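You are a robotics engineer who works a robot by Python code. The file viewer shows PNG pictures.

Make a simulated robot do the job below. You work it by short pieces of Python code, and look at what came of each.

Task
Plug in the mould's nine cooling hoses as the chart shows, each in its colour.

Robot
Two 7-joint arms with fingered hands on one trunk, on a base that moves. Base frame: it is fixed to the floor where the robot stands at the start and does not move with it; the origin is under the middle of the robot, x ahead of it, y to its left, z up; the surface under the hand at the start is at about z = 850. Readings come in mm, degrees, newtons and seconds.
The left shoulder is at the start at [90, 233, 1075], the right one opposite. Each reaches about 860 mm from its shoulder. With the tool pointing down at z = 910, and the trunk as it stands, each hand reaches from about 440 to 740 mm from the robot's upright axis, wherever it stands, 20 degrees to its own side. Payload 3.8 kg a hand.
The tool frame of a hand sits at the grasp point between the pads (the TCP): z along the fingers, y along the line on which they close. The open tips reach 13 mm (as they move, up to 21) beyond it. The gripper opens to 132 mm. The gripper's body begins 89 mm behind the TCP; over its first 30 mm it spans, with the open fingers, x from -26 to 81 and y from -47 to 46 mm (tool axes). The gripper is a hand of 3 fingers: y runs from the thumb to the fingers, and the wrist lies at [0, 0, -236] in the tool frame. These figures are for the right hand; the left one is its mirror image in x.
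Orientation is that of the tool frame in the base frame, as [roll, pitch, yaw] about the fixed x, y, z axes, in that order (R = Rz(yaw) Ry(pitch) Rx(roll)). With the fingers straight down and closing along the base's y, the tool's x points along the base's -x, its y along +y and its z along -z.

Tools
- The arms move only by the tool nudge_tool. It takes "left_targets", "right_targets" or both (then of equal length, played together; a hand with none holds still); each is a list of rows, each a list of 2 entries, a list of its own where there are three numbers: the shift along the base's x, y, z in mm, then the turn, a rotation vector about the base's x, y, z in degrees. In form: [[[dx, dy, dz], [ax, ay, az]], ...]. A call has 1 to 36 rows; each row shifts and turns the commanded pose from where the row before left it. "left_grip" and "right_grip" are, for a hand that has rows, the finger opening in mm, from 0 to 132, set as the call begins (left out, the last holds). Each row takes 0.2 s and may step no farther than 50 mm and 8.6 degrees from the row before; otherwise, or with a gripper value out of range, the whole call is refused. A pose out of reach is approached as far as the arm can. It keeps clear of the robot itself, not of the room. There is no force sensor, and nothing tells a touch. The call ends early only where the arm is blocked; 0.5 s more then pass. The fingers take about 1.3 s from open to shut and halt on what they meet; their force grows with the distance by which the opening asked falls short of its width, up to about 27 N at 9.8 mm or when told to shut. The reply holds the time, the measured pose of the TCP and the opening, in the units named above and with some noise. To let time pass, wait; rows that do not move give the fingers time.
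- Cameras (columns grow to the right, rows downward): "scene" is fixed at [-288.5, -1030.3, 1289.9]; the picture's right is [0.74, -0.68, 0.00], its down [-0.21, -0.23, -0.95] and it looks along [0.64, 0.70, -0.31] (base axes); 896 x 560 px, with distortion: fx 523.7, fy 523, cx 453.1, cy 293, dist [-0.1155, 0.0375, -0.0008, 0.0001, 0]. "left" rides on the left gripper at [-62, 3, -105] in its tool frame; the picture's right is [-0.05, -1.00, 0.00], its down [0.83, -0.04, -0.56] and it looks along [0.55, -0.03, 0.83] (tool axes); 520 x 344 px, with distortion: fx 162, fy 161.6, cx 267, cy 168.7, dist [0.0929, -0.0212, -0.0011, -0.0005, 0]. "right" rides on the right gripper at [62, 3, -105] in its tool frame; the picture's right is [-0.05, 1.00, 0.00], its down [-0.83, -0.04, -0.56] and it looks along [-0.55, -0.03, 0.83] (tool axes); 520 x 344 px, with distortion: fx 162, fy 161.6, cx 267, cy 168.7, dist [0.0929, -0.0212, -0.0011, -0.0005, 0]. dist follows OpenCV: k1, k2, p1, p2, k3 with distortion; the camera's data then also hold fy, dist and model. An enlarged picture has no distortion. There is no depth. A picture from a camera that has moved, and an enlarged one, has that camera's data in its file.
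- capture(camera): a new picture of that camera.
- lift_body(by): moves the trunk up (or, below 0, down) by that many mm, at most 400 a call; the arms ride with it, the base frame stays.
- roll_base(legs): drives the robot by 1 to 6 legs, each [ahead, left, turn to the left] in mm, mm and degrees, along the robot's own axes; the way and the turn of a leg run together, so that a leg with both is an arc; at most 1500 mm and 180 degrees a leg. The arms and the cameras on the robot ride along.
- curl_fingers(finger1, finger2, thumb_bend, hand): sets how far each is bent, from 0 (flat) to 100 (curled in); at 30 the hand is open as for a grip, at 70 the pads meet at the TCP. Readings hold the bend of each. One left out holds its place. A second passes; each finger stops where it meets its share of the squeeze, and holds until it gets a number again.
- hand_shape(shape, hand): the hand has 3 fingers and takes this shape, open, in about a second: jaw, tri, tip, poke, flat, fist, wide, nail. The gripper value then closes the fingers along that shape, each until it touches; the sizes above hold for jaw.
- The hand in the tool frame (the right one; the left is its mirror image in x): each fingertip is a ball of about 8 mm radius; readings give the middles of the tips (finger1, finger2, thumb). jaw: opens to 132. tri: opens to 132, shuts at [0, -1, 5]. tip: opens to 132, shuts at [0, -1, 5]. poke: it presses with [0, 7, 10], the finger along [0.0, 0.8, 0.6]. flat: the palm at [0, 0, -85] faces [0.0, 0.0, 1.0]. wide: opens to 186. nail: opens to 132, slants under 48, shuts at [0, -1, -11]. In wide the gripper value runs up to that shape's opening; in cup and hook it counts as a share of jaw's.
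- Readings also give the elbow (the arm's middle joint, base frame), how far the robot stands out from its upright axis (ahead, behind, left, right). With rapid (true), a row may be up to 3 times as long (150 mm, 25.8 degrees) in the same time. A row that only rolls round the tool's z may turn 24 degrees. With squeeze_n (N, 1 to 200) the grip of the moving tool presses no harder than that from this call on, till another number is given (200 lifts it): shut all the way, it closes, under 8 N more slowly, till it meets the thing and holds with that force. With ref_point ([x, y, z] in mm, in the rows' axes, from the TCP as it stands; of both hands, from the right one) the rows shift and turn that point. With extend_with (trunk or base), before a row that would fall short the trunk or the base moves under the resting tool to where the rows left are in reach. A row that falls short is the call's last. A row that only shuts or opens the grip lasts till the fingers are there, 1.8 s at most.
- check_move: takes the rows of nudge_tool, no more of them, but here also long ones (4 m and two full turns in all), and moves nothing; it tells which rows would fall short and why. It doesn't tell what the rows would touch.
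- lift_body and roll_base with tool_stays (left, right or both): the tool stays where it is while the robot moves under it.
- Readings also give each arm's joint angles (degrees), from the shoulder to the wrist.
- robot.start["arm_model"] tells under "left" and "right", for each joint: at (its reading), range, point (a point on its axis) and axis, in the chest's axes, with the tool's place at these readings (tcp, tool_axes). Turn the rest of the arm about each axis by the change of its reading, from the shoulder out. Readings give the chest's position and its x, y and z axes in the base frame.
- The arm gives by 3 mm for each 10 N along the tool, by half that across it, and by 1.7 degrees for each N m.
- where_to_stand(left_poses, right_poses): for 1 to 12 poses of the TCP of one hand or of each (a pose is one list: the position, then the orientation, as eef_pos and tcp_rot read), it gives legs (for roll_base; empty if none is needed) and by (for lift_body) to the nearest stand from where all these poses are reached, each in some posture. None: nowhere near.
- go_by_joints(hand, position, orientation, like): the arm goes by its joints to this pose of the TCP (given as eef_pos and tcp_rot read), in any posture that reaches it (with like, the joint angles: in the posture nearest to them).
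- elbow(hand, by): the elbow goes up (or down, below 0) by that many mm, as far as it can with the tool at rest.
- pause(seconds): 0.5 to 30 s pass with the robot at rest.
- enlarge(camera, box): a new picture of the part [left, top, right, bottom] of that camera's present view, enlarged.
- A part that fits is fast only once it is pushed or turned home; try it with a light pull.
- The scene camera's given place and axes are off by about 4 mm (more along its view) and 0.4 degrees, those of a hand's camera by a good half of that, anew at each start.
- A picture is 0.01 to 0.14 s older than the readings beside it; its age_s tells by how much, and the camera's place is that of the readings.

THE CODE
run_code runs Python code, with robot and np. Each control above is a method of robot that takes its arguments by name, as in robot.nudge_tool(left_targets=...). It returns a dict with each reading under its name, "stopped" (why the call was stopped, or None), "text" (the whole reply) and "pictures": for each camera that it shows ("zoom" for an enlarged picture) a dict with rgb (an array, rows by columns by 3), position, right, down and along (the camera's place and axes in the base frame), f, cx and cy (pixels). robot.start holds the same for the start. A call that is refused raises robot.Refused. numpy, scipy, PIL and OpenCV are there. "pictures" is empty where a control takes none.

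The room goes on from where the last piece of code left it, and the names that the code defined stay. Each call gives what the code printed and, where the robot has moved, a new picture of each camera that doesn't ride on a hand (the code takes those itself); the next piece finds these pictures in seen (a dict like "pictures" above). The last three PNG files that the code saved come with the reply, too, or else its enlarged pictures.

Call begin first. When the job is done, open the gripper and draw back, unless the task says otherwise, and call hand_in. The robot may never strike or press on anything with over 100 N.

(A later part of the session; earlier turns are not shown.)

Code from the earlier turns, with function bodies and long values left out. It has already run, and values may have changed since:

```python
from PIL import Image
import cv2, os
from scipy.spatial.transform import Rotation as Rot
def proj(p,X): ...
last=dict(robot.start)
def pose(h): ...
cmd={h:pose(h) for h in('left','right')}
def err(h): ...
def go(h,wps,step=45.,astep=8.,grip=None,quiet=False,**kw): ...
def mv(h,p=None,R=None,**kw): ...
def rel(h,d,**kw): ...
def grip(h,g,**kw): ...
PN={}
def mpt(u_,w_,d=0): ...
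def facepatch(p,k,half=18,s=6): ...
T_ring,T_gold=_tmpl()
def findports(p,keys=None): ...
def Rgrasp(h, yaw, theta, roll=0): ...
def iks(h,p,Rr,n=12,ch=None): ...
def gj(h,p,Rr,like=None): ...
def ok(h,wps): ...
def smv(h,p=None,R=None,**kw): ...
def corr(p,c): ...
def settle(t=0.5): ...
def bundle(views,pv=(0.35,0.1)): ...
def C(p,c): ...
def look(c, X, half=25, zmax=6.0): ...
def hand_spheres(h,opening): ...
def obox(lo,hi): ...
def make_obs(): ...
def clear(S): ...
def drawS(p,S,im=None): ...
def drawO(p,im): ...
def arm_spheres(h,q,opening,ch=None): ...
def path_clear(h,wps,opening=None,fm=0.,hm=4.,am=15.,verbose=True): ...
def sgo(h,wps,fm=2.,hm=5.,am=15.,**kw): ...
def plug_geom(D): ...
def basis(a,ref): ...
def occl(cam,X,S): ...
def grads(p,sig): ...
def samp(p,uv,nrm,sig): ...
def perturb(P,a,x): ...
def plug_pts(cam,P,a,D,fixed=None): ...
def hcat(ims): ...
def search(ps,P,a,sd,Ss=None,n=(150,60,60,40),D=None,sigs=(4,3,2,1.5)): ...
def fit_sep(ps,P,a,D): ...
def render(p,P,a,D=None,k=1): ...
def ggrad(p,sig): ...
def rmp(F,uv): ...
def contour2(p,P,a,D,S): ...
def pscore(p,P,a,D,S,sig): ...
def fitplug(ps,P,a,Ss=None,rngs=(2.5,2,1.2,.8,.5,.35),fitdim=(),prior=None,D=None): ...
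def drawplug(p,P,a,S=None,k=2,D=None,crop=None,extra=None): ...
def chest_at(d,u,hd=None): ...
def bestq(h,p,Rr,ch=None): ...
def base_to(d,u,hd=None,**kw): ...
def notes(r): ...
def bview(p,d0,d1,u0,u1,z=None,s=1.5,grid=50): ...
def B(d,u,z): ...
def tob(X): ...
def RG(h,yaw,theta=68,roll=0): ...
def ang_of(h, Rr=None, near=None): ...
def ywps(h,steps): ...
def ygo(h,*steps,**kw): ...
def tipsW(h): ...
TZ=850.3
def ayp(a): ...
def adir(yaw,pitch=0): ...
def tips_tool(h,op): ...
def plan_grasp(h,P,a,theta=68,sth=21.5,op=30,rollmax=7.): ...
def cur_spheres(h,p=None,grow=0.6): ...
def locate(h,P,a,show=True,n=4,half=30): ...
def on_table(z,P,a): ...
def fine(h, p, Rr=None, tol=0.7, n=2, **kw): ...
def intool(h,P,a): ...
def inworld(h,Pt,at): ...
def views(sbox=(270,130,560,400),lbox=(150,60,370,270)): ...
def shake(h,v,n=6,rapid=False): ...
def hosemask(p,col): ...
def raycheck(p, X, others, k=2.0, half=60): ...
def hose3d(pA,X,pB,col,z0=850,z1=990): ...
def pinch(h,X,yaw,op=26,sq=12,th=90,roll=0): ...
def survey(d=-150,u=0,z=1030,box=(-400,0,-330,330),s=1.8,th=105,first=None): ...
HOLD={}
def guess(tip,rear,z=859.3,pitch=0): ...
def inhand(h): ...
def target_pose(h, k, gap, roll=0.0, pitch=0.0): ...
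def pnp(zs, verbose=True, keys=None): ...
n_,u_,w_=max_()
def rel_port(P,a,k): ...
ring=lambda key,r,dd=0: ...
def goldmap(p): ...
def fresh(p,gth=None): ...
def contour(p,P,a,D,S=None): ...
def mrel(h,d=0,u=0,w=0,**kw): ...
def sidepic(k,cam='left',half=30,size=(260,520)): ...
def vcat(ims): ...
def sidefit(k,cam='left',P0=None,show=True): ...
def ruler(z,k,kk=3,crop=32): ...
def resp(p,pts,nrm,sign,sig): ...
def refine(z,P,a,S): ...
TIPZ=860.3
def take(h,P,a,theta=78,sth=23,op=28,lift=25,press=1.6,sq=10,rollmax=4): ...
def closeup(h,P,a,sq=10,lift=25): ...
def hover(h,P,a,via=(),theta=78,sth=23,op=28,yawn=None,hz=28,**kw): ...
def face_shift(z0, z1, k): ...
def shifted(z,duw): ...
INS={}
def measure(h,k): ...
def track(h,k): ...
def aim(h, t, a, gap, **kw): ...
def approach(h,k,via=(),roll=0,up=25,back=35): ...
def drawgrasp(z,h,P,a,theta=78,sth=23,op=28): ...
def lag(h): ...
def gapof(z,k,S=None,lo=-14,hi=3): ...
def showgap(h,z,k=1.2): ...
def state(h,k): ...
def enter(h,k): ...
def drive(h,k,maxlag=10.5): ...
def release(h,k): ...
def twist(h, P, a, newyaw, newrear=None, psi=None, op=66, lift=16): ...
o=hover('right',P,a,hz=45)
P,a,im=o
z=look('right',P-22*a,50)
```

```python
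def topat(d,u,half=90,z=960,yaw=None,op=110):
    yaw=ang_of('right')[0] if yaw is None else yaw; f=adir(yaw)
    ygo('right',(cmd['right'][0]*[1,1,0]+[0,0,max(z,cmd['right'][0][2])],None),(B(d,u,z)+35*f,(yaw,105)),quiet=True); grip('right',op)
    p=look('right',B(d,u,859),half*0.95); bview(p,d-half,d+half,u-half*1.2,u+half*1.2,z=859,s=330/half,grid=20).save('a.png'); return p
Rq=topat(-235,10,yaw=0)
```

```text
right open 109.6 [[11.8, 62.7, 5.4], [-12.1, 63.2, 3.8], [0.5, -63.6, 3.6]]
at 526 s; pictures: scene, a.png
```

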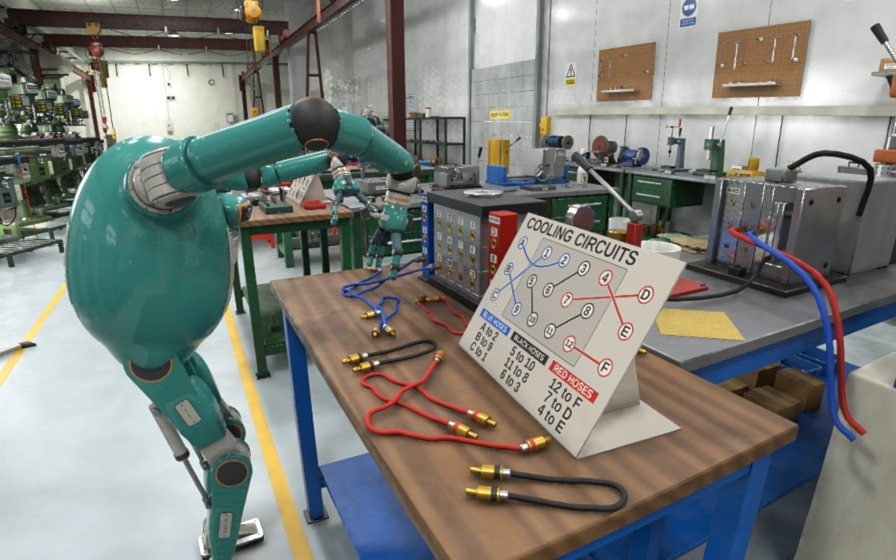

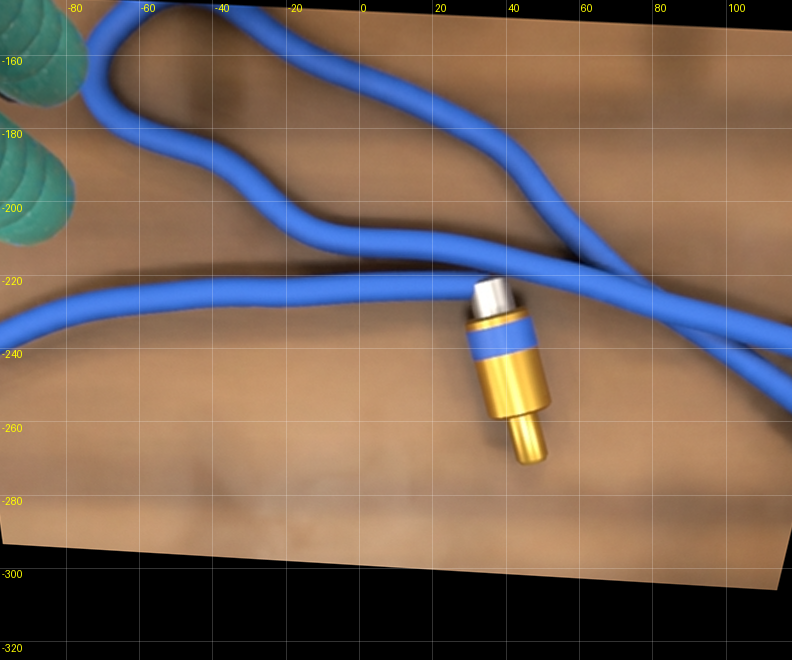

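```python
def take(h,P,a,theta=78,sth=23,op=28,lift=25,press=1.6,sq=10,rollmax=4,slide=0,side=0):
    zo,pg,ang=plan_grasp(h,P,a,theta,sth,op,rollmax); Rr=RG(h,*ang); off=slide*adir(ang[0])+side*adir(ang[0]+90)
    if not (ok(h,[(pg+off+[0,0,10],Rr),(pg,Rr)]) and path_clear(h,[(pg+off+[0,0,10],Rr),(pg,Rr)],op,-1.5,3,8)): return None
    mv(h,pg+off+[0,0,18],Rr,step=15,grip=op,quiet=True); mv(h,pg+off+[0,0,8],step=5,quiet=True)
    e=np.clip(err(h)[0],-3,3)
    if slide or side:
        mv(h,pg+off-e+[0,0,1.5],step=4,quiet=True); mv(h,pg-e+[0,0,1.5],step=4,quiet=True); e[:2]=np.clip(err(h)[0][:2],-3,3)
    mv(h,pg-e-[0,0,press*(zo>0)+1.0*bool(slide or side)],step=4,quiet=True)
    e=pose(h)[0]-pg
    print('zo',round(zo,1),'ang',np.array(ang),'at',e,'cmd',cmd[h][0]-pg,'tips z',tipsW(h)[:,2])
    P2,a2,im,z=locate(h,P,a,n=1); P2=P2-0.018*(P2-z['position']); moved=np.linalg.norm(P2-P); print('plug moved',round(moved,1))
    if e[2]>2.6 or np.abs(e[:2]).max()>3.5 or moved>4:
        print('NOT CLOSING'); return im
    im2=closeup(h,P,a,sq,lift); return hcat([im,im2])
P,a=guess((-271,46),(-221,35.5))
o=hover('right',P,a,hz=30,yawn=-170)
if o:
    P,a,im=o; im=take('right',P,a,slide=16); im.save('a.png')
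```

```text
plug [-258.2   43.5  857. ] [-165.5    1.2] scores [0.286, 0.286, 0.284, 0.284]
on table [-256.2   43.2  859.8] -0.0226 q [113.8, 63.5, -125.3, 100.0, 113.8, -64.2, 120.8]
zo 3.2 ang [-165.5   76.8    4. ] at [ 0.5 -2.6  3.1] cmd [ 3.   3.  -3.2] tips z [863.7 868.9 863.6]
plug [-258.3   43.9  857. ] [-165.7    0.8] scores [0.268]
plug moved 1.0
NOT CLOSING
at 536 s; pictures: scene, a.png
```

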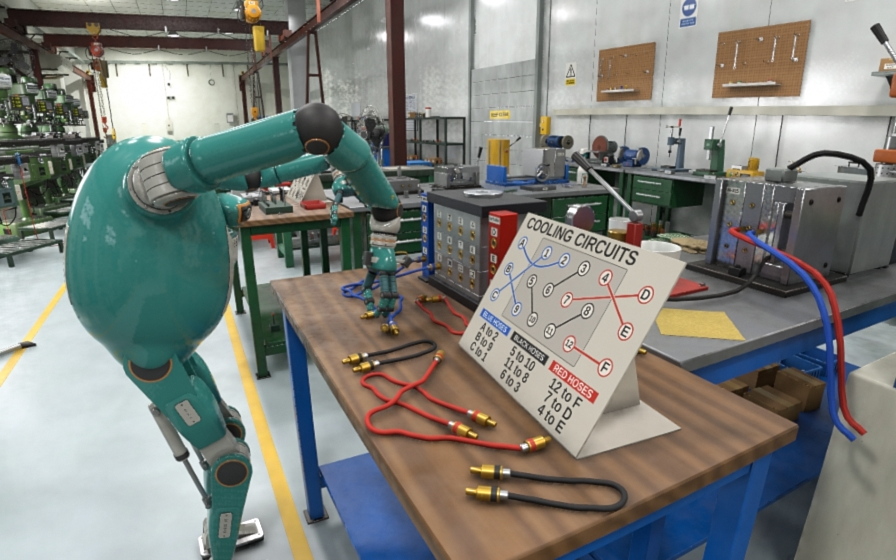

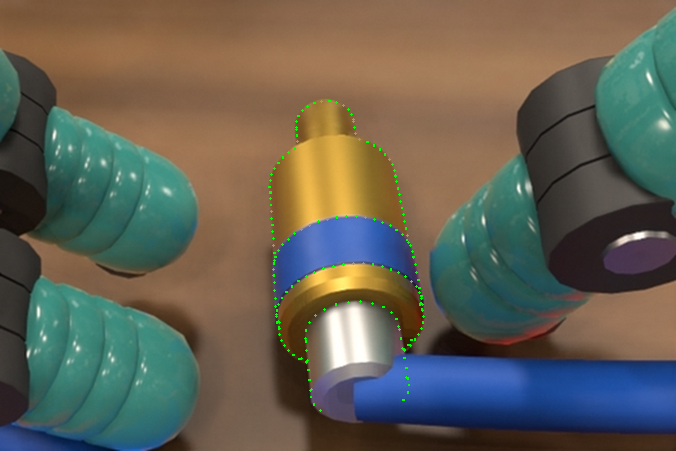

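```python
print(err('right'))
z=look('scene',P-25*a,35); hcat([Image.fromarray(z['rgb']),Image.fromarray(look('right',P-45*a,60)['rgb']).rotate(180)]).save('a.png')
```

```text
(array([-2.5, -5.6,  6.2]), array([-0.6, -0.1, -0.5]))
at 536 s; pictures: a.png
```

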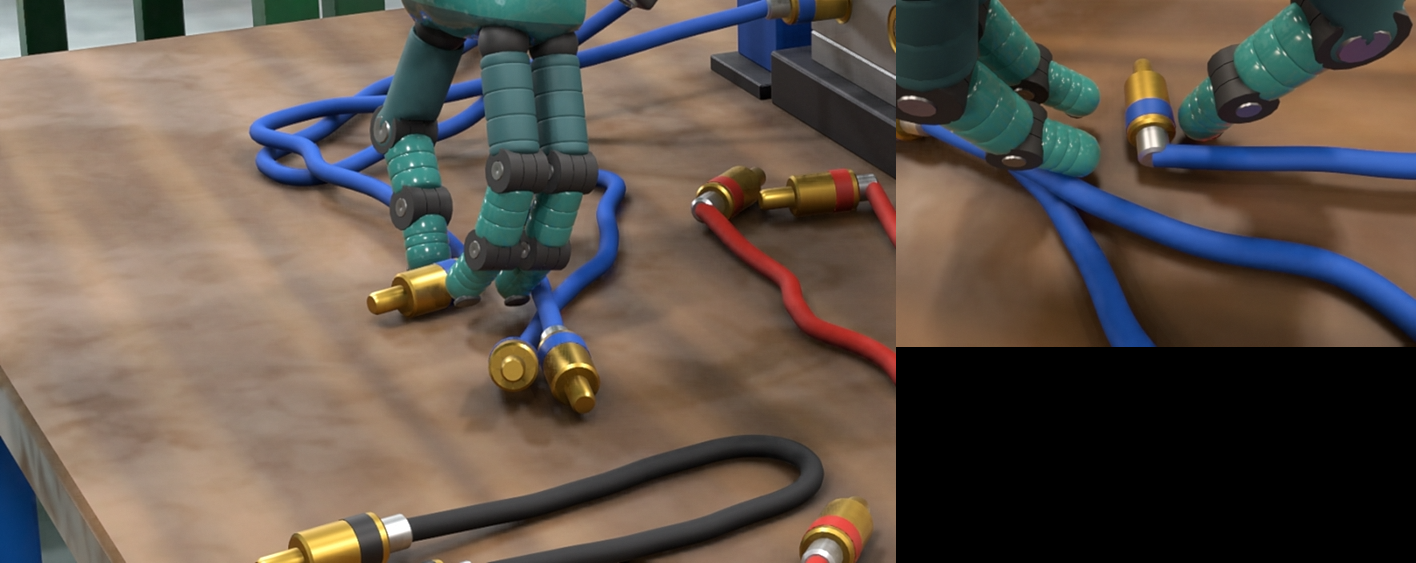

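```python
def push(h,a0,a1,yaw,z=866.5):
    if not ygo(h,(cmd[h][0]*[1,1,0]+[0,0,max(915,cmd[h][0][2])],None),quiet=True,fm=-3,step=12): return False
    if not ygo(h,(B(*a0,915),(yaw,90)),grip=6,squeeze_n=200,quiet=True): return False
    mv(h,B(*a0,z+8),step=12,quiet=True); e=np.clip(err(h)[0],-3,3)
    if not ygo(h,(B(*a0,z)-e,None),(B(*a1,z)-e,None),step=6,fm=-4): return False
    v=np.array(a0,float)-a1; v*=5/np.linalg.norm(v)
    return ygo(h,(B(*(a1+v),z)-e,None),(B(*(a1+v),915),None),step=12,fm=-4,quiet=True)
push('right',(-257,88),(-203,88),-90)
o=hover('right',P,a,hz=30,yawn=-170)
if o:
    P,a,im=o; z=look('right',P-30*a,55); hcat([im,drawgrasp(z,'right',P,a).resize((676,451))]).save('a.png')
```

```text
right [ 370.1 -113.2  865.8] [-179.7   -0.1   74.9] e [-1.1 -4.8  0.3] [ 0.2  0.3 -0.2] open 5.5 q [103.3, 73.2, -118.1, 98.9, 103.9, -54.6, 37.3]
plug [-259.1   44.7  856.6] [-165.5    1.1] scores [0.289, 0.289, 0.289, 0.289]
on table [-256.8   44.3  859.7] -0.0246 q [113.1, 62.4, -124.2, 98.9, 114.0, -65.8, 118.3]
at 549 s; pictures: scene, a.png
```

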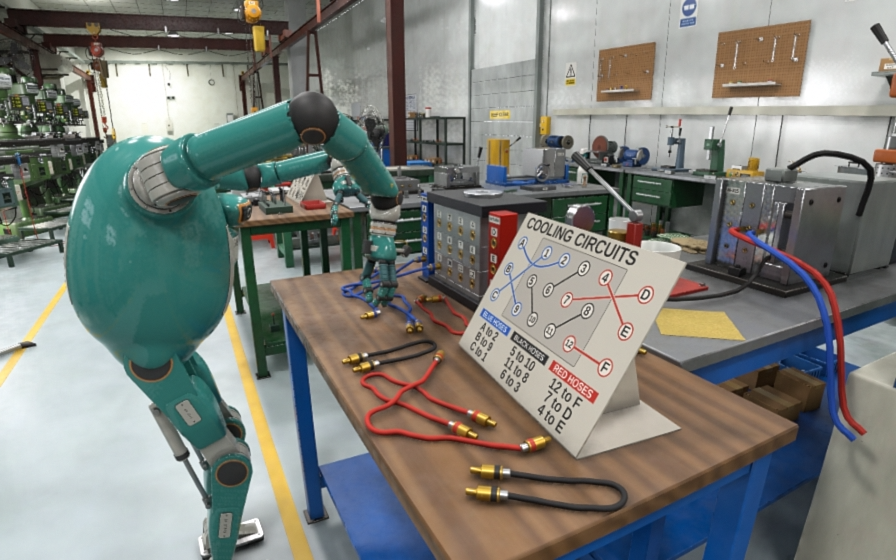

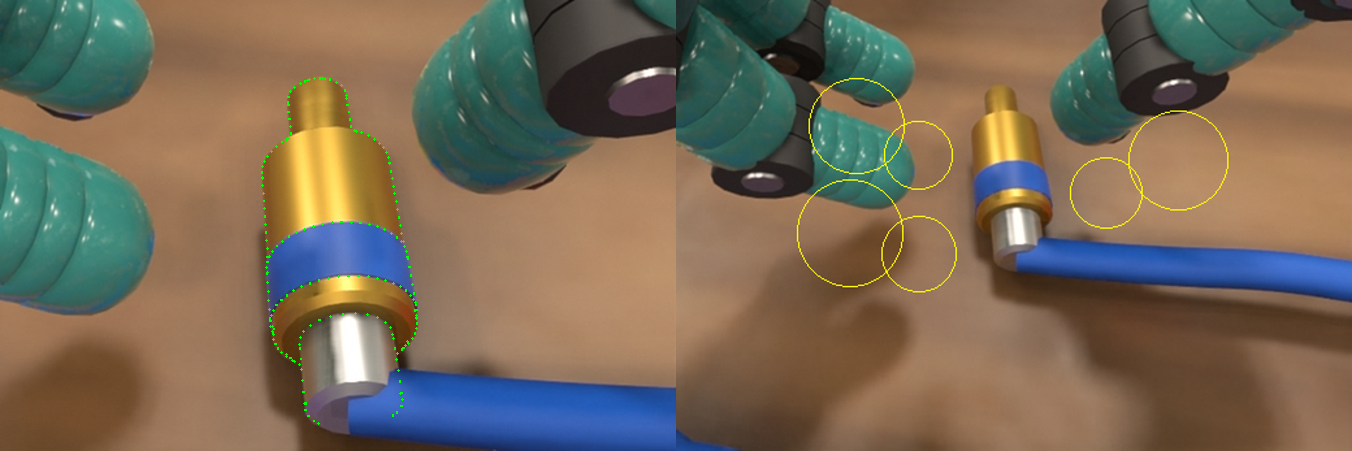

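```python
def take(h,P,a,theta=78,sth=23,op=28,lift=25,press=1.8,sq=10,rollmax=4):
    zo,pg,ang=plan_grasp(h,P,a,theta,sth,op,rollmax); Rr=RG(h,*ang)
    if not (ok(h,[(pg+[0,0,10],Rr),(pg,Rr)]) and path_clear(h,[(pg+[0,0,10],Rr),(pg,Rr)],op,-1.5,3,8)): return None
    mv(h,pg+[0,0,24],Rr,step=15,grip=op,quiet=True); e=np.clip(err(h)[0],-6,6)*[1,1,0]
    mv(h,pg-e+[0,0,16],step=5,quiet=True); e=np.clip(err(h)[0],-6,6)*[1,1,0]
    mv(h,pg-e+[0,0,7],step=5,quiet=True); e=np.clip(err(h)[0],[-6,-6,-3],[6,6,4]); print('standing',e)
    mv(h,pg-e-[0,0,press*(zo>0)],step=4,quiet=True)
    e=pose(h)[0]-pg
    print('zo',round(zo,1),'ang',np.array(ang),'at',e,'cmd',cmd[h][0]-pg,'tips z',tipsW(h)[:,2])
    P2,a2,im,z=locate(h,P,a,n=1); P2=P2-0.018*(P2-z['position']); moved=np.linalg.norm(P2-P); print('plug moved',round(moved,1))
    if e[2]>2.2 or np.abs(e[:2]).max()>3.5 or moved>4:
        print('NOT CLOSING'); return im
    im2=closeup(h,P,a,sq,lift); return hcat([im,im2])
im=take('right',P,a); im.save('a.png')
```

```text
standing [-2.6 -5.3  0.3]
zo 3.1 ang [-165.5   76.9    4. ] at [ 0.5  0.  -0.4] cmd [ 2.6  5.3 -2.1] tips z [860.2 865.6 860.4]
plug [-258.7   43.4  857.2] [-165.6    0.8] scores [0.267]
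plug moved 1.6
right open 15.3 [[11.7, 15.6, 5.3], [-11.5, 14.9, 5.5], [0.4, -16.9, 4.3]]
lifted 0.0 [[11.4, 2.8, 4.3], [-12.0, 3.5, 4.3], [-0.6, -4.6, 2.7]]
LOST
at 556 s; pictures: scene, a.png
```

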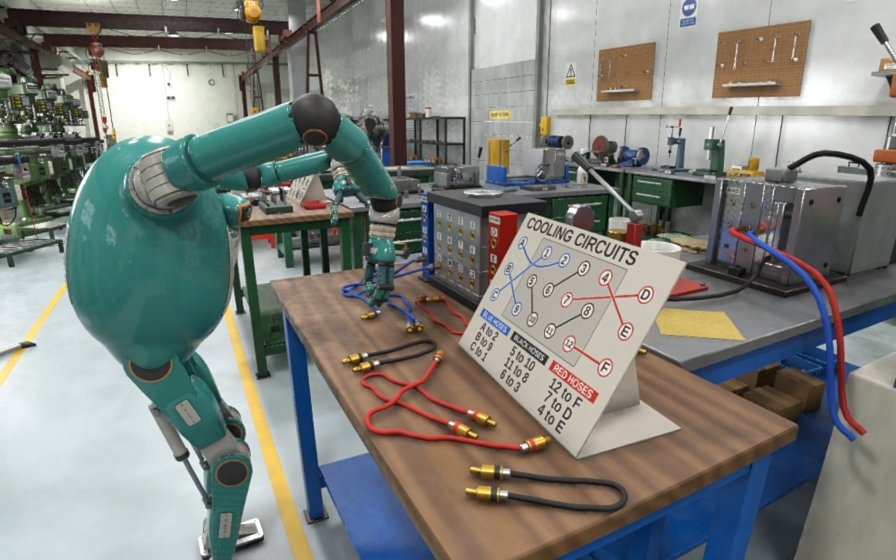

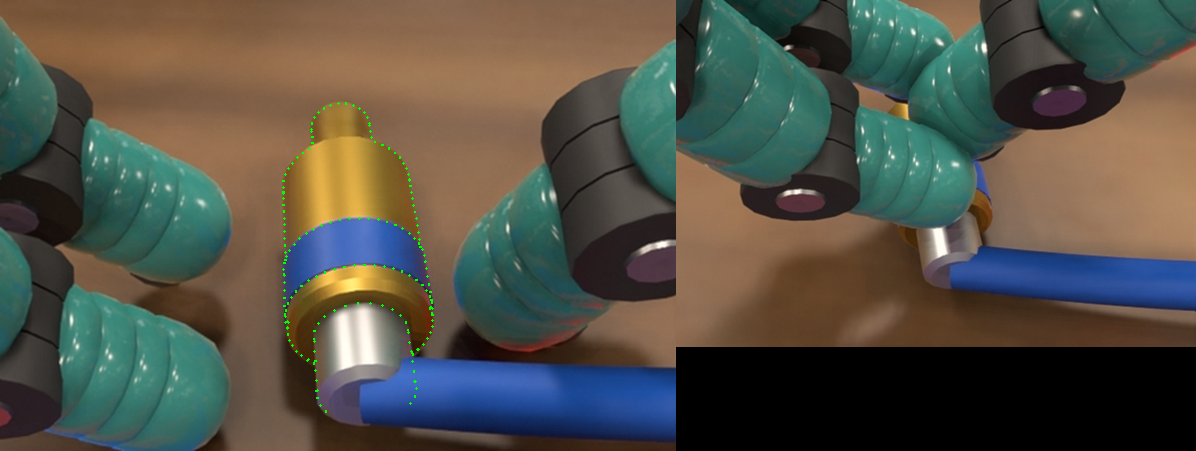

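```python
def closeup(h,P,a,sq=8,lift=25,ease=0):
    if ease: rel(h,[0,0,ease],quiet=True)
    p,Rr=pose(h); HOLD[h]=((P-p)@Rr,a@Rr)
    grip(h,0,squeeze_n=sq); settle(0.7)
    def span(): T=np.array(last[h+'_fingertips']); return T[0 if h=='right' else 1,1]-T[2,1]
    print('settled',last[h+'_opening'],last[h+'_fingertips'],tipsW(h)[:,2])
    for i in range(3):
        if span()<29.5: break
        rel(h,[0,0,1.0],quiet=True); settle(0.5); print(' eased',last[h+'_fingertips'],tipsW(h)[:,2])
    rel(h,[0,0,6],step=2,quiet=True); rel(h,[0,0,lift-6],step=6,quiet=True); settle(); print('lifted',last[h+'_opening'],last[h+'_fingertips'])
    if last[h+'_opening']<5: print('LOST'); return Image.fromarray(look(h,P-15*a,35)['rgb']).rotate(180)
    return inhand(h)
def take(h,P,a,theta=81,sth=23,op=28,lift=25,press=1.8,sq=8,rollmax=3,ease=1.5):
    if abs(ayp(a)[1])<3: a=adir(ayp(a)[0]); P=P*[1,1,0]+[0,0,TZ+9]
    zo,pg,ang=plan_grasp(h,P,a,theta,sth,op,rollmax); Rr=RG(h,*ang)
    if not (ok(h,[(pg+[0,0,10],Rr),(pg,Rr)]) and path_clear(h,[(pg+[0,0,10],Rr),(pg,Rr)],op,-1.5,3,8)): return None
    mv(h,pg+[0,0,24],Rr,step=15,grip=op,quiet=True); e=np.clip(err(h)[0],-6,6)*[1,1,0]
    mv(h,pg-e+[0,0,16],step=5,quiet=True); e=np.clip(err(h)[0],-6,6)*[1,1,0]
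    mv(h,pg-e+[0,0,7],step=5,quiet=True); e=np.clip(err(h)[0],[-6,-6,-3],[6,6,4]); print('standing',e)
    mv(h,pg-e-[0,0,press*(zo>0)],step=4,quiet=True)
    e=pose(h)[0]-pg
    print('zo',round(zo,1),'ang',np.array(ang),'at',e,'cmd',cmd[h][0]-pg,'tips z',tipsW(h)[:,2])
    P2,a2,im,z=locate(h,P,a,n=1); P2=P2-0.018*(P2-z['position']); moved=np.linalg.norm(P2-P); print('plug moved',round(moved,1))
    if e[2]>2.2 or np.abs(e[:2]).max()>3.5 or moved>4:
        print('NOT CLOSING'); return im
    im2=closeup(h,P,a,sq,lift,ease*(zo>0)); return hcat([im,im2])
grip('right',28,squeeze_n=200)
o=hover('right',P,a,hz=30,yawn=-170,theta=81)
if o:
    P,a,im=o; im=take('right',P,a); im.save('a.png')
```

```text
right open 26.2 [[12.2, 20.9, 4.5], [-12.0, 22.6, 5.4], [-0.5, -23.3, 3.6]]
plug [-259.    46.9  856.2] [-160.3    1.3] scores [0.29, 0.29, 0.29, 0.29]
on table [-256.6   46.4  859.8] -0.0279 q [113.7, 64.6, -124.9, 101.8, 111.3, -62.7, 119.9]
standing [-2.4 -6.   1.2]
zo 2.6 ang [-160.3   81.     3. ] at [-0.5  0.4 -0. ] cmd [ 2.4  6.  -3. ] tips z [860.2 863.6 860.9]
plug [-258.2   47.5  856.6] [-160.5    0.6] scores [0.258]
plug moved 1.0
right open 13.8 [[12.6, 15.8, 4.9], [-12.4, 15.8, 6.4], [-0.1, -15.7, 3.7]]
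settled 11.5 [[11.4, 12.8, 5.6], [-12.4, 13.9, 6.4], [0.6, -14.5, 4.6]] [859.1 862.1 860.5]
lifted 10.6 [[11.4, 12.8, 5.6], [-12.4, 13.9, 6.4], [0.6, -14.5, 4.6]]
plug [-260.8   46.7  880.6] [-163.6   -0.6] scores [0.256, 0.256, 0.256]
in hand P [-24.2  -1.2  13.2] theta 80.4 side -3.2 s [37.1 13.6 25.1] rad [12.1 15.1 15.3] lat [ 7.3 18.2 16.4]
at 566 s; pictures: scene, a.png
```

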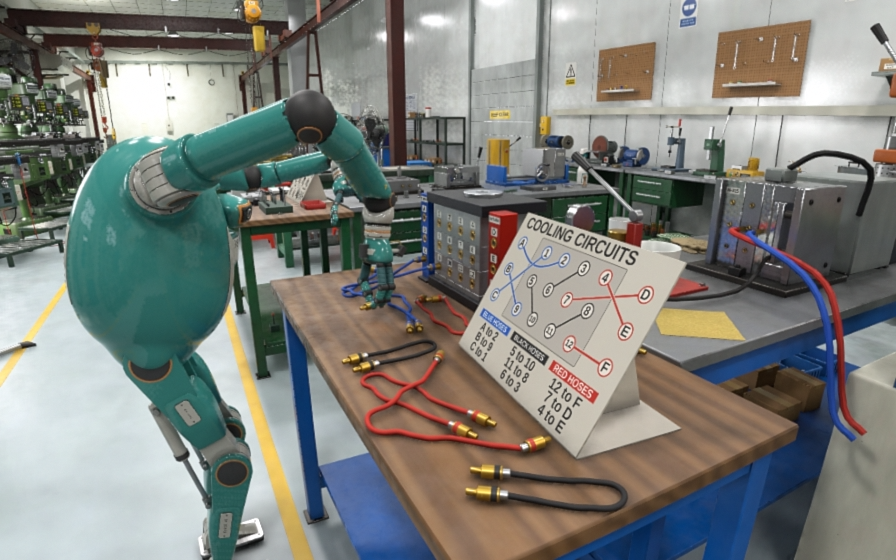

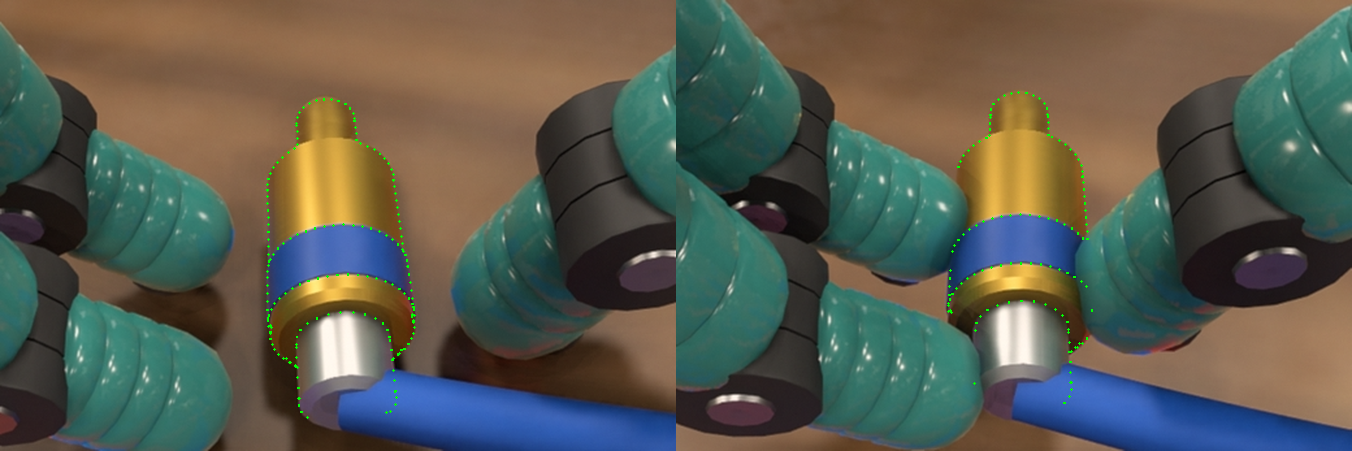

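```python
def aim(h,t,a,gap,**kw):
    v=np.cross(a,adir(0,INS.get('pitch',0))); dR=Rot.from_rotvec(v).as_matrix(); P,a0=inworld(h,*HOLD[h]); tip=P+14*a0; p=pose(h)[0]
    dp=(tip+dR@(p-tip))-p+(-gap-t[0])*n_-t[1]*u_-t[2]*w_
    return mv(h,cmd[h][0]+dp,dR@cmd[h][1],quiet=True,step=8,**kw)
def approach(h,k,via=(),roll=0,up=25,back=35,thmax=77.5):
    th=np.degrees(np.arccos(HOLD[h][1][2])); INS['pitch']=pitch=float(np.clip(th-thmax,0,5))
    p1,R1=target_pose(h,k,28,roll,pitch); pe,_=target_pose(h,k,-12,roll,pitch)
    wps=ywps(h,list(via)+[(p1-back*n_+up*w_,tuple(ang_of(h,R1,near=0)))])+[(p1,R1)]
    if not (ok(h,wps+[(pe+8*n_,R1)]) and path_clear(h,wps,None,2,5,12)): return None
    go(h,wps,step=20,astep=6,quiet=True); settle(); print('q',last[h+'_joint angles'],last[h+'_opening'],'pitch',round(pitch,1))
    if last[h+'_opening']<5: print('LOST'); return None
    t,a,z,im=measure(h,k)
    if t is None: return im
    aim(h,t,a,20); settle()
    t,a,z,im2=measure(h,k); INS['t']=t; INS['a']=a
    return hcat([im2,Image.fromarray(z['rgb']).rotate(180)])
im=approach('right','B',via=[(B(-230,20,950),(-140,80)),(B(-170,-90,1000),(-60,78))])
if im: im.save('a.png')
```

```text
q [110.1, 37.8, -97.7, 73.7, 100.5, -68.6, -36.2] 10.5 pitch 2.9
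tip [-29.8   6.5   1.5] ang [-0.5  1.6] port off [-0.1 -1. ] score 0.283 theta 79.0 s [35.4 12.  23.5]
port not found
at 575 s; pictures: scene, a.png
```

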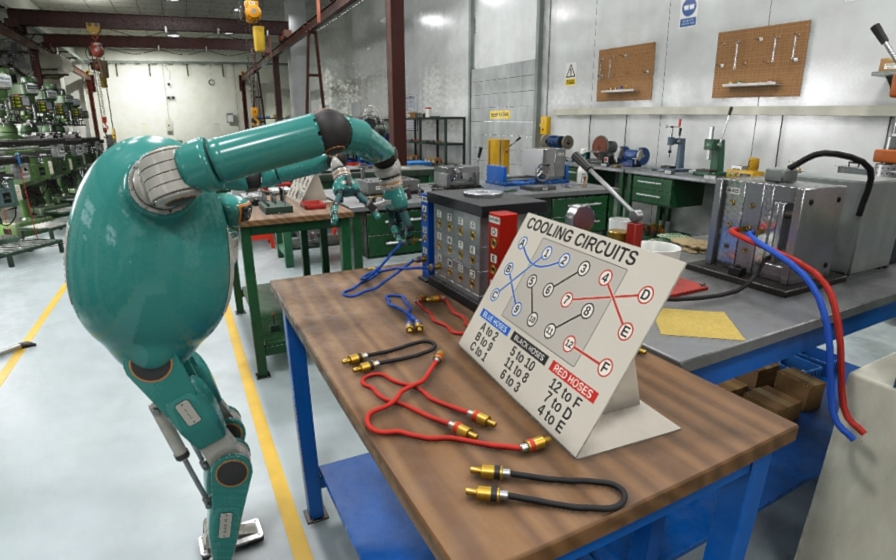

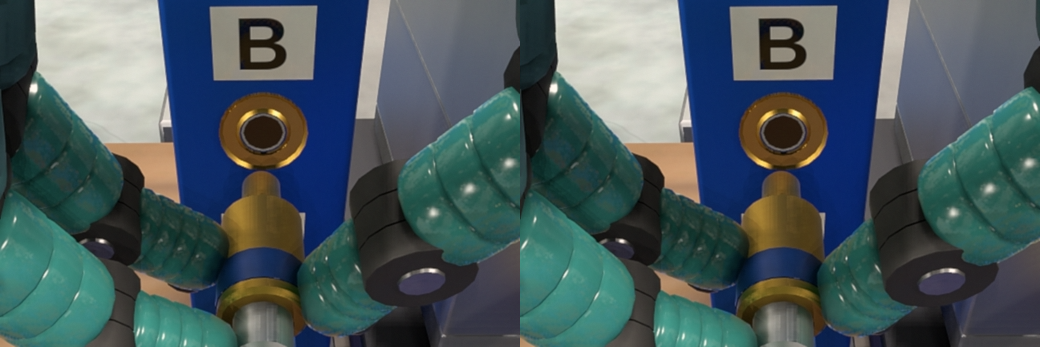

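```python
def findport(p,k,half=19,s=6):
    im=facepatch(p,k,half,s).astype(np.float32)
    Bc=im[...,2]; gold=np.minimum(im[...,0],im[...,1]*1.4)-im[...,2]
    a=cv2.matchTemplate(Bc,T_ring,cv2.TM_CCORR); b=cv2.matchTemplate(np.clip(gold,0,90),T_gold,cv2.TM_CCORR)
    sc=a+0.5*b; j,i=np.unravel_index(np.argmax(sc),sc.shape)
    if i in(0,sc.shape[1]-1) or j in(0,sc.shape[0]-1): return None
    di=0.5*(sc[j,i-1]-sc[j,i+1])/(sc[j,i-1]-2*sc[j,i]+sc[j,i+1]); dj=0.5*(sc[j-1,i]-sc[j+1,i])/(sc[j-1,i]-2*sc[j,i]+sc[j+1,i])
    c=(sc.shape[0]-1)/2; du=(i+di-c)/s; dw=-(j+dj-c)/s
    if a[j,i]<12 or b[j,i]<22: print('weak port',a[j,i],b[j,i]); return None
    return proj(p,mpt(PN[k][0]+du,PN[k][1]+dw)),np.array([du,dw]),a[j,i],b[j,i]
def plugin(h,k,rel_=True):
    okk,z=enter(h,k); ims=[Image.fromarray(z['rgb']).rotate(180)]
    if okk:
        g,im=drive(h,k); ims.append(im)
        if g>-1.0 and rel_: ims.append(release(h,k))
        else: print('NOT HOME')
    else: print('NOT ENTERED')
    return hcat(ims)
t,a,z,im2=measure('right','B'); INS['t']=t; INS['a']=a
if t is not None and np.abs(t[1:]).max()<2.5:
    im=plugin('right','B'); im.save('a.png')
im2.save('b.png')
```

```text
tip [-19.9  -0.9  -0.9] ang [0.1 3.2] port off [ 0.7 -0.1] score 0.243 theta 79.4 s [36.9 13.5 25. ]
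track tip [-4.4  0.7  0.8] ang [0.2 3.1] match 0.98
track tip [ 5.9 -0.   0.2] ang [0.3 3.1] match 0.97
  gap -10.2 tilt [1.3 6.7] 0.233 lag [ 2.9 -0.7  0.5] open 10.3
right open 11.1 [[12.2, 12.1, 4.0], [-12.3, 12.8, 4.5], [-0.2, -13.0, 3.2]]
track tip [10.4  0.1  1.6] ang [0.2 2.7] match 0.95
  gap -6.1 tilt [0.9 5.2] 0.232 lag [ 7.5 -0.  -1.2] open 11.4
track tip [14.6  0.1  2.1] ang [0.2 2.6] match 0.87
  gap -1.7 tilt [2.1 3.3] 0.221 lag [ 5.4 -0.8 -1.1] open 11.4
track tip [15.7 -0.2  2.8] ang [0.1 2.6] match 0.86
  gap -1.4 tilt [-2.2 10.4] 0.229 lag [ 6.1 -1.2 -1. ] open 11.4
track tip [16.1 -0.3  3.9] ang [0.3 2.5] match 0.83
  gap -0.8 tilt [1.5 1.4] 0.224 lag [ 7.2 -0.6 -1.5] open 11.4
track tip [15.6 -0.1  4.4] ang [0.2 3.5] match 0.87
  gap -1.8 tilt [-1.7  9.8] 0.248 lag [-2.4 -1.4 -2.9] open 9.6
pull: moved [-1.1  1.   0.9]
right open 28.3 [[12.2, 21.7, 4.7], [-12.8, 21.4, 5.2], [0.1, -22.9, 4.2]]
SEATED gap 0.3 [0.6 3.1] 0.226 match 0.92
at 587 s; pictures: scene, a.png, b.png
```

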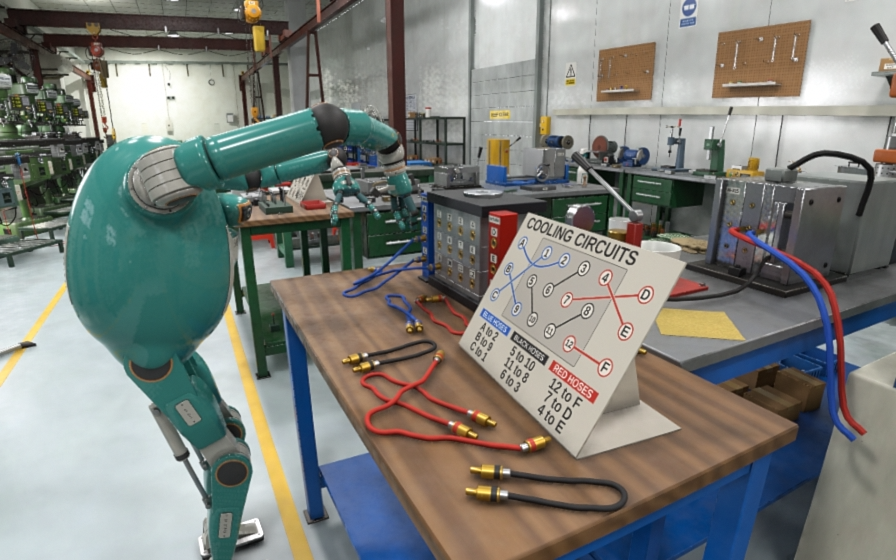

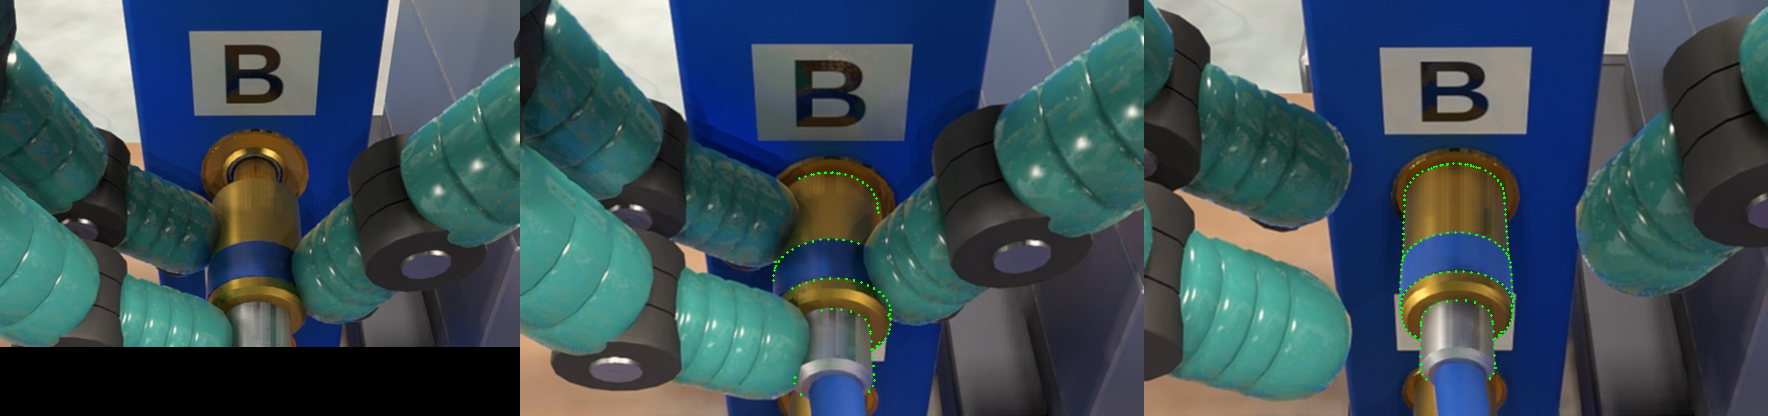

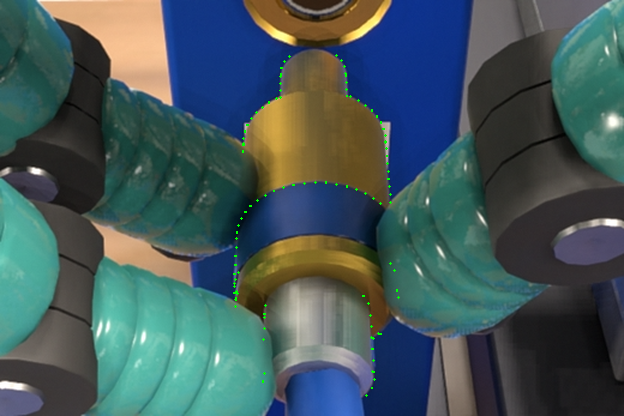

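```python
def drive(h,k,maxlag=10.5):
    grip(h,0,squeeze_n=200); g=INS['g']; up=np.radians(INS.get('pitch',0))*30
    for i,st in enumerate([max(3,-g-2),3,2,2,2,2,2,1.5]):
        mrel(h,st,0.3*np.clip(-INS['tilt'][0],-2,2),up/2*(i<2),step=3); gp=g
        t,g,s,l,z=state(h,k)
        if (g>-2.0 and l[0]>4.5 and t[0]>13 and i>0 and g-gp<1.0) or l[0]>maxlag or s<0.1: break
    INS['g']=g
    return g,showgap(h,z)
def plugin(h,k,rel_=True):
    okk,z=enter(h,k); ims=[Image.fromarray(z['rgb']).rotate(180)]
    if okk:
        g,im=drive(h,k); ims.append(im)
        if g>-2.0 and rel_: ims.append(release(h,k))
        else: print('NOT HOME')
    else: print('NOT ENTERED')
    return hcat(ims)
Rm_=survey(-170,20,1050,box=(-400,0,-360,360),s=1.6,first=[(B(-110,-185,1050),None)])
ygo('left',(B(-60,-400,975),(-85,45)),quiet=True); settle()
z=look('left',mpt(-160,-30,-20),65); Image.fromarray(z['rgb']).rotate(180).resize((1040,694),Image.LANCZOS).save('b.png')
```

```text
right open 123.7 [[12.2, 71.2, 5.1], [-11.7, 69.9, 5.0], [-0.4, -72.1, 4.2]]
at 593 s; pictures: scene, a.png, b.png
```

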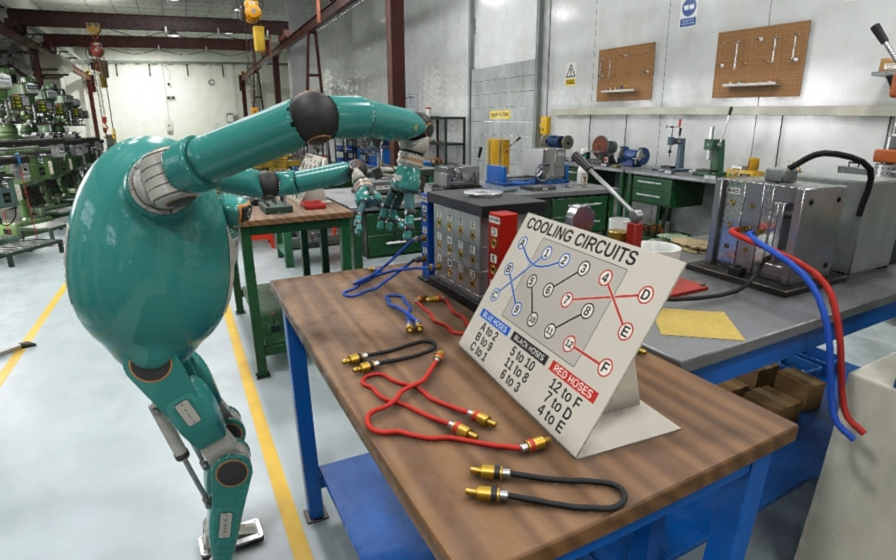

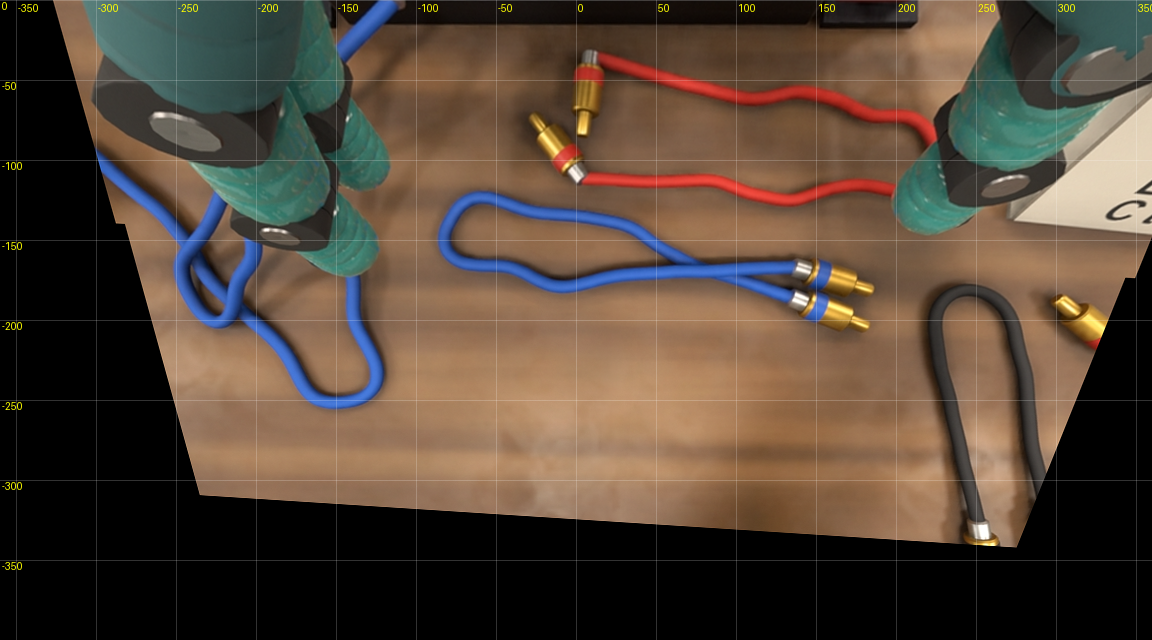

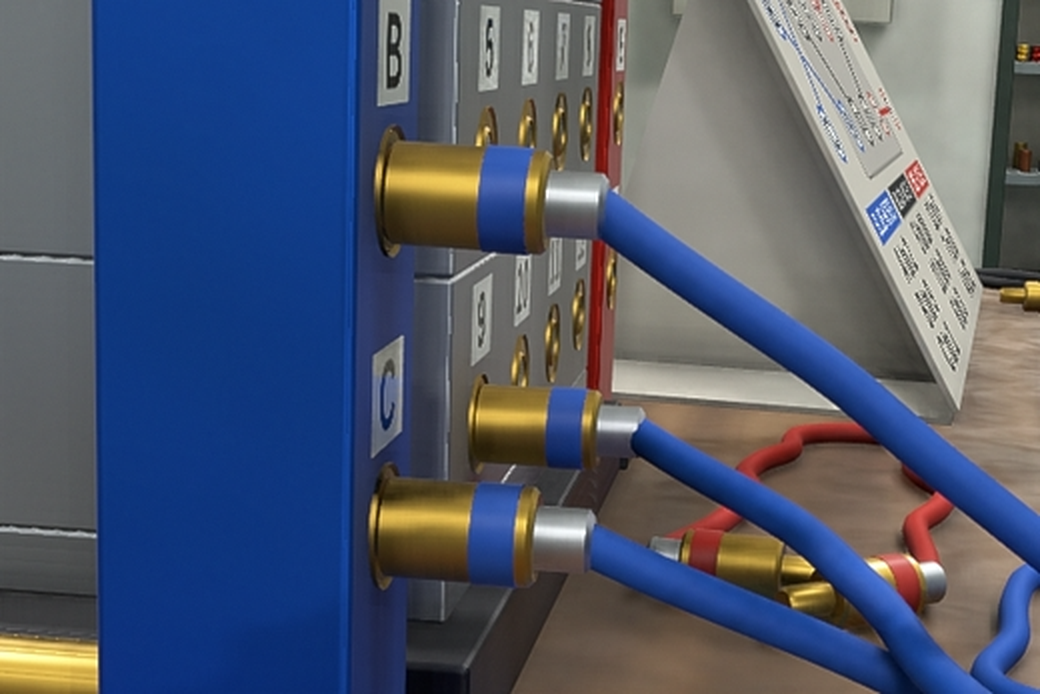

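```python
ygo('left',(B(-110,-480,1000),(-85,50)),quiet=True)
push('right',(-145,105),(-290,95),-90)
Rm_=survey(-200,40,1040,box=(-400,0,-300,380),s=1.6)
```

```text
right [281.6 -97.7 867.9] [-179.4    0.    75.1] e [-2.9 -4.9  2.2] [0.2 0.6 0. ] open 5.7 q [105.5, 85.5, -121.4, 118.8, 92.2, -54.1, 47.8]
right open 123.5 [[12.3, 70.4, 4.9], [-12.8, 71.1, 4.6], [0.4, -71.8, 3.8]]
at 611 s; pictures: scene, a.png
```

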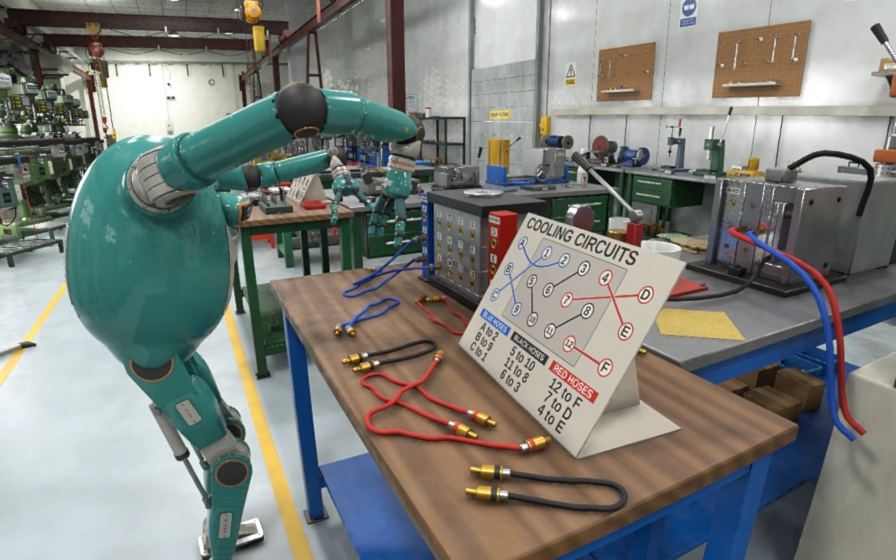

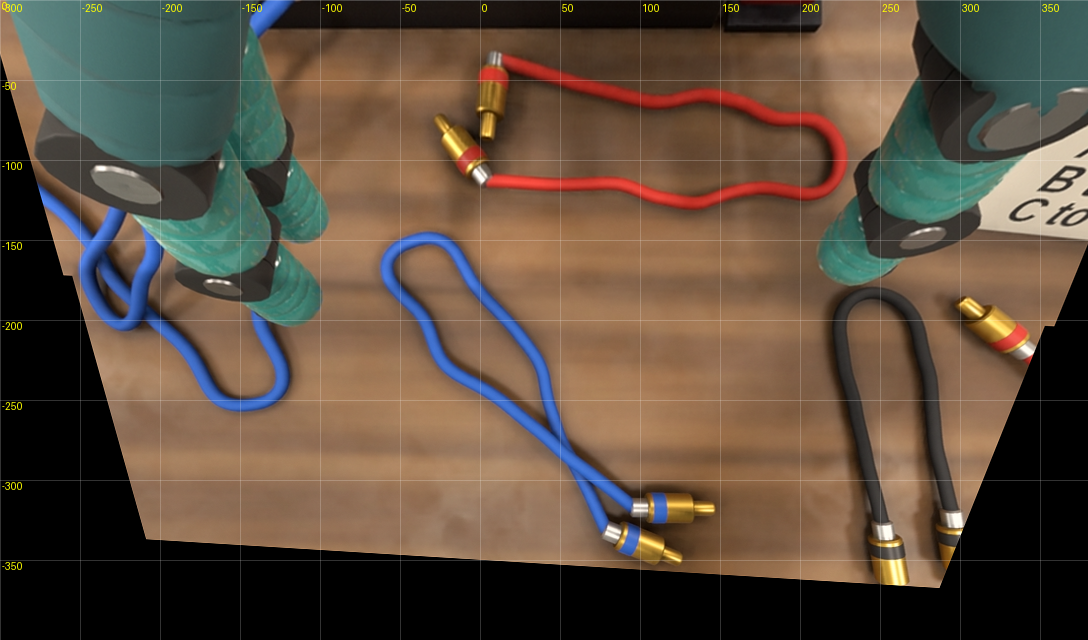

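```python
push('right',(-160,20),(-275,-75),45)
P,a=guess((-72,-28),(-113,2))
o=hover('right',P,a,hz=30,theta=81)
if o:
    P,a,im=o; z=look('right',P-22*a,50); hcat([im,drawgrasp(z,'right',P,a,81).resize((676,451))]).save('a.png')
```

```text
right [339.9  63.7 867.3] [-179.3    0.  -149.8] e [-3.9 -3.9  3.5] [-0.6 -0.4  0.1] open 5.6 q [100.8, 61.4, -105.6, 119.6, 87.3, -60.7, -58.0]
plug [-83.8 -18.4 858.3] [37.8  0.7] scores [0.276, 0.275, 0.275, 0.275]
on table [-84.4 -17.9 859.5] -0.0093 q [96.1, 61.7, -98.8, 82.2, 107.4, -59.1, -91.2]
at 624 s; pictures: scene, a.png
```

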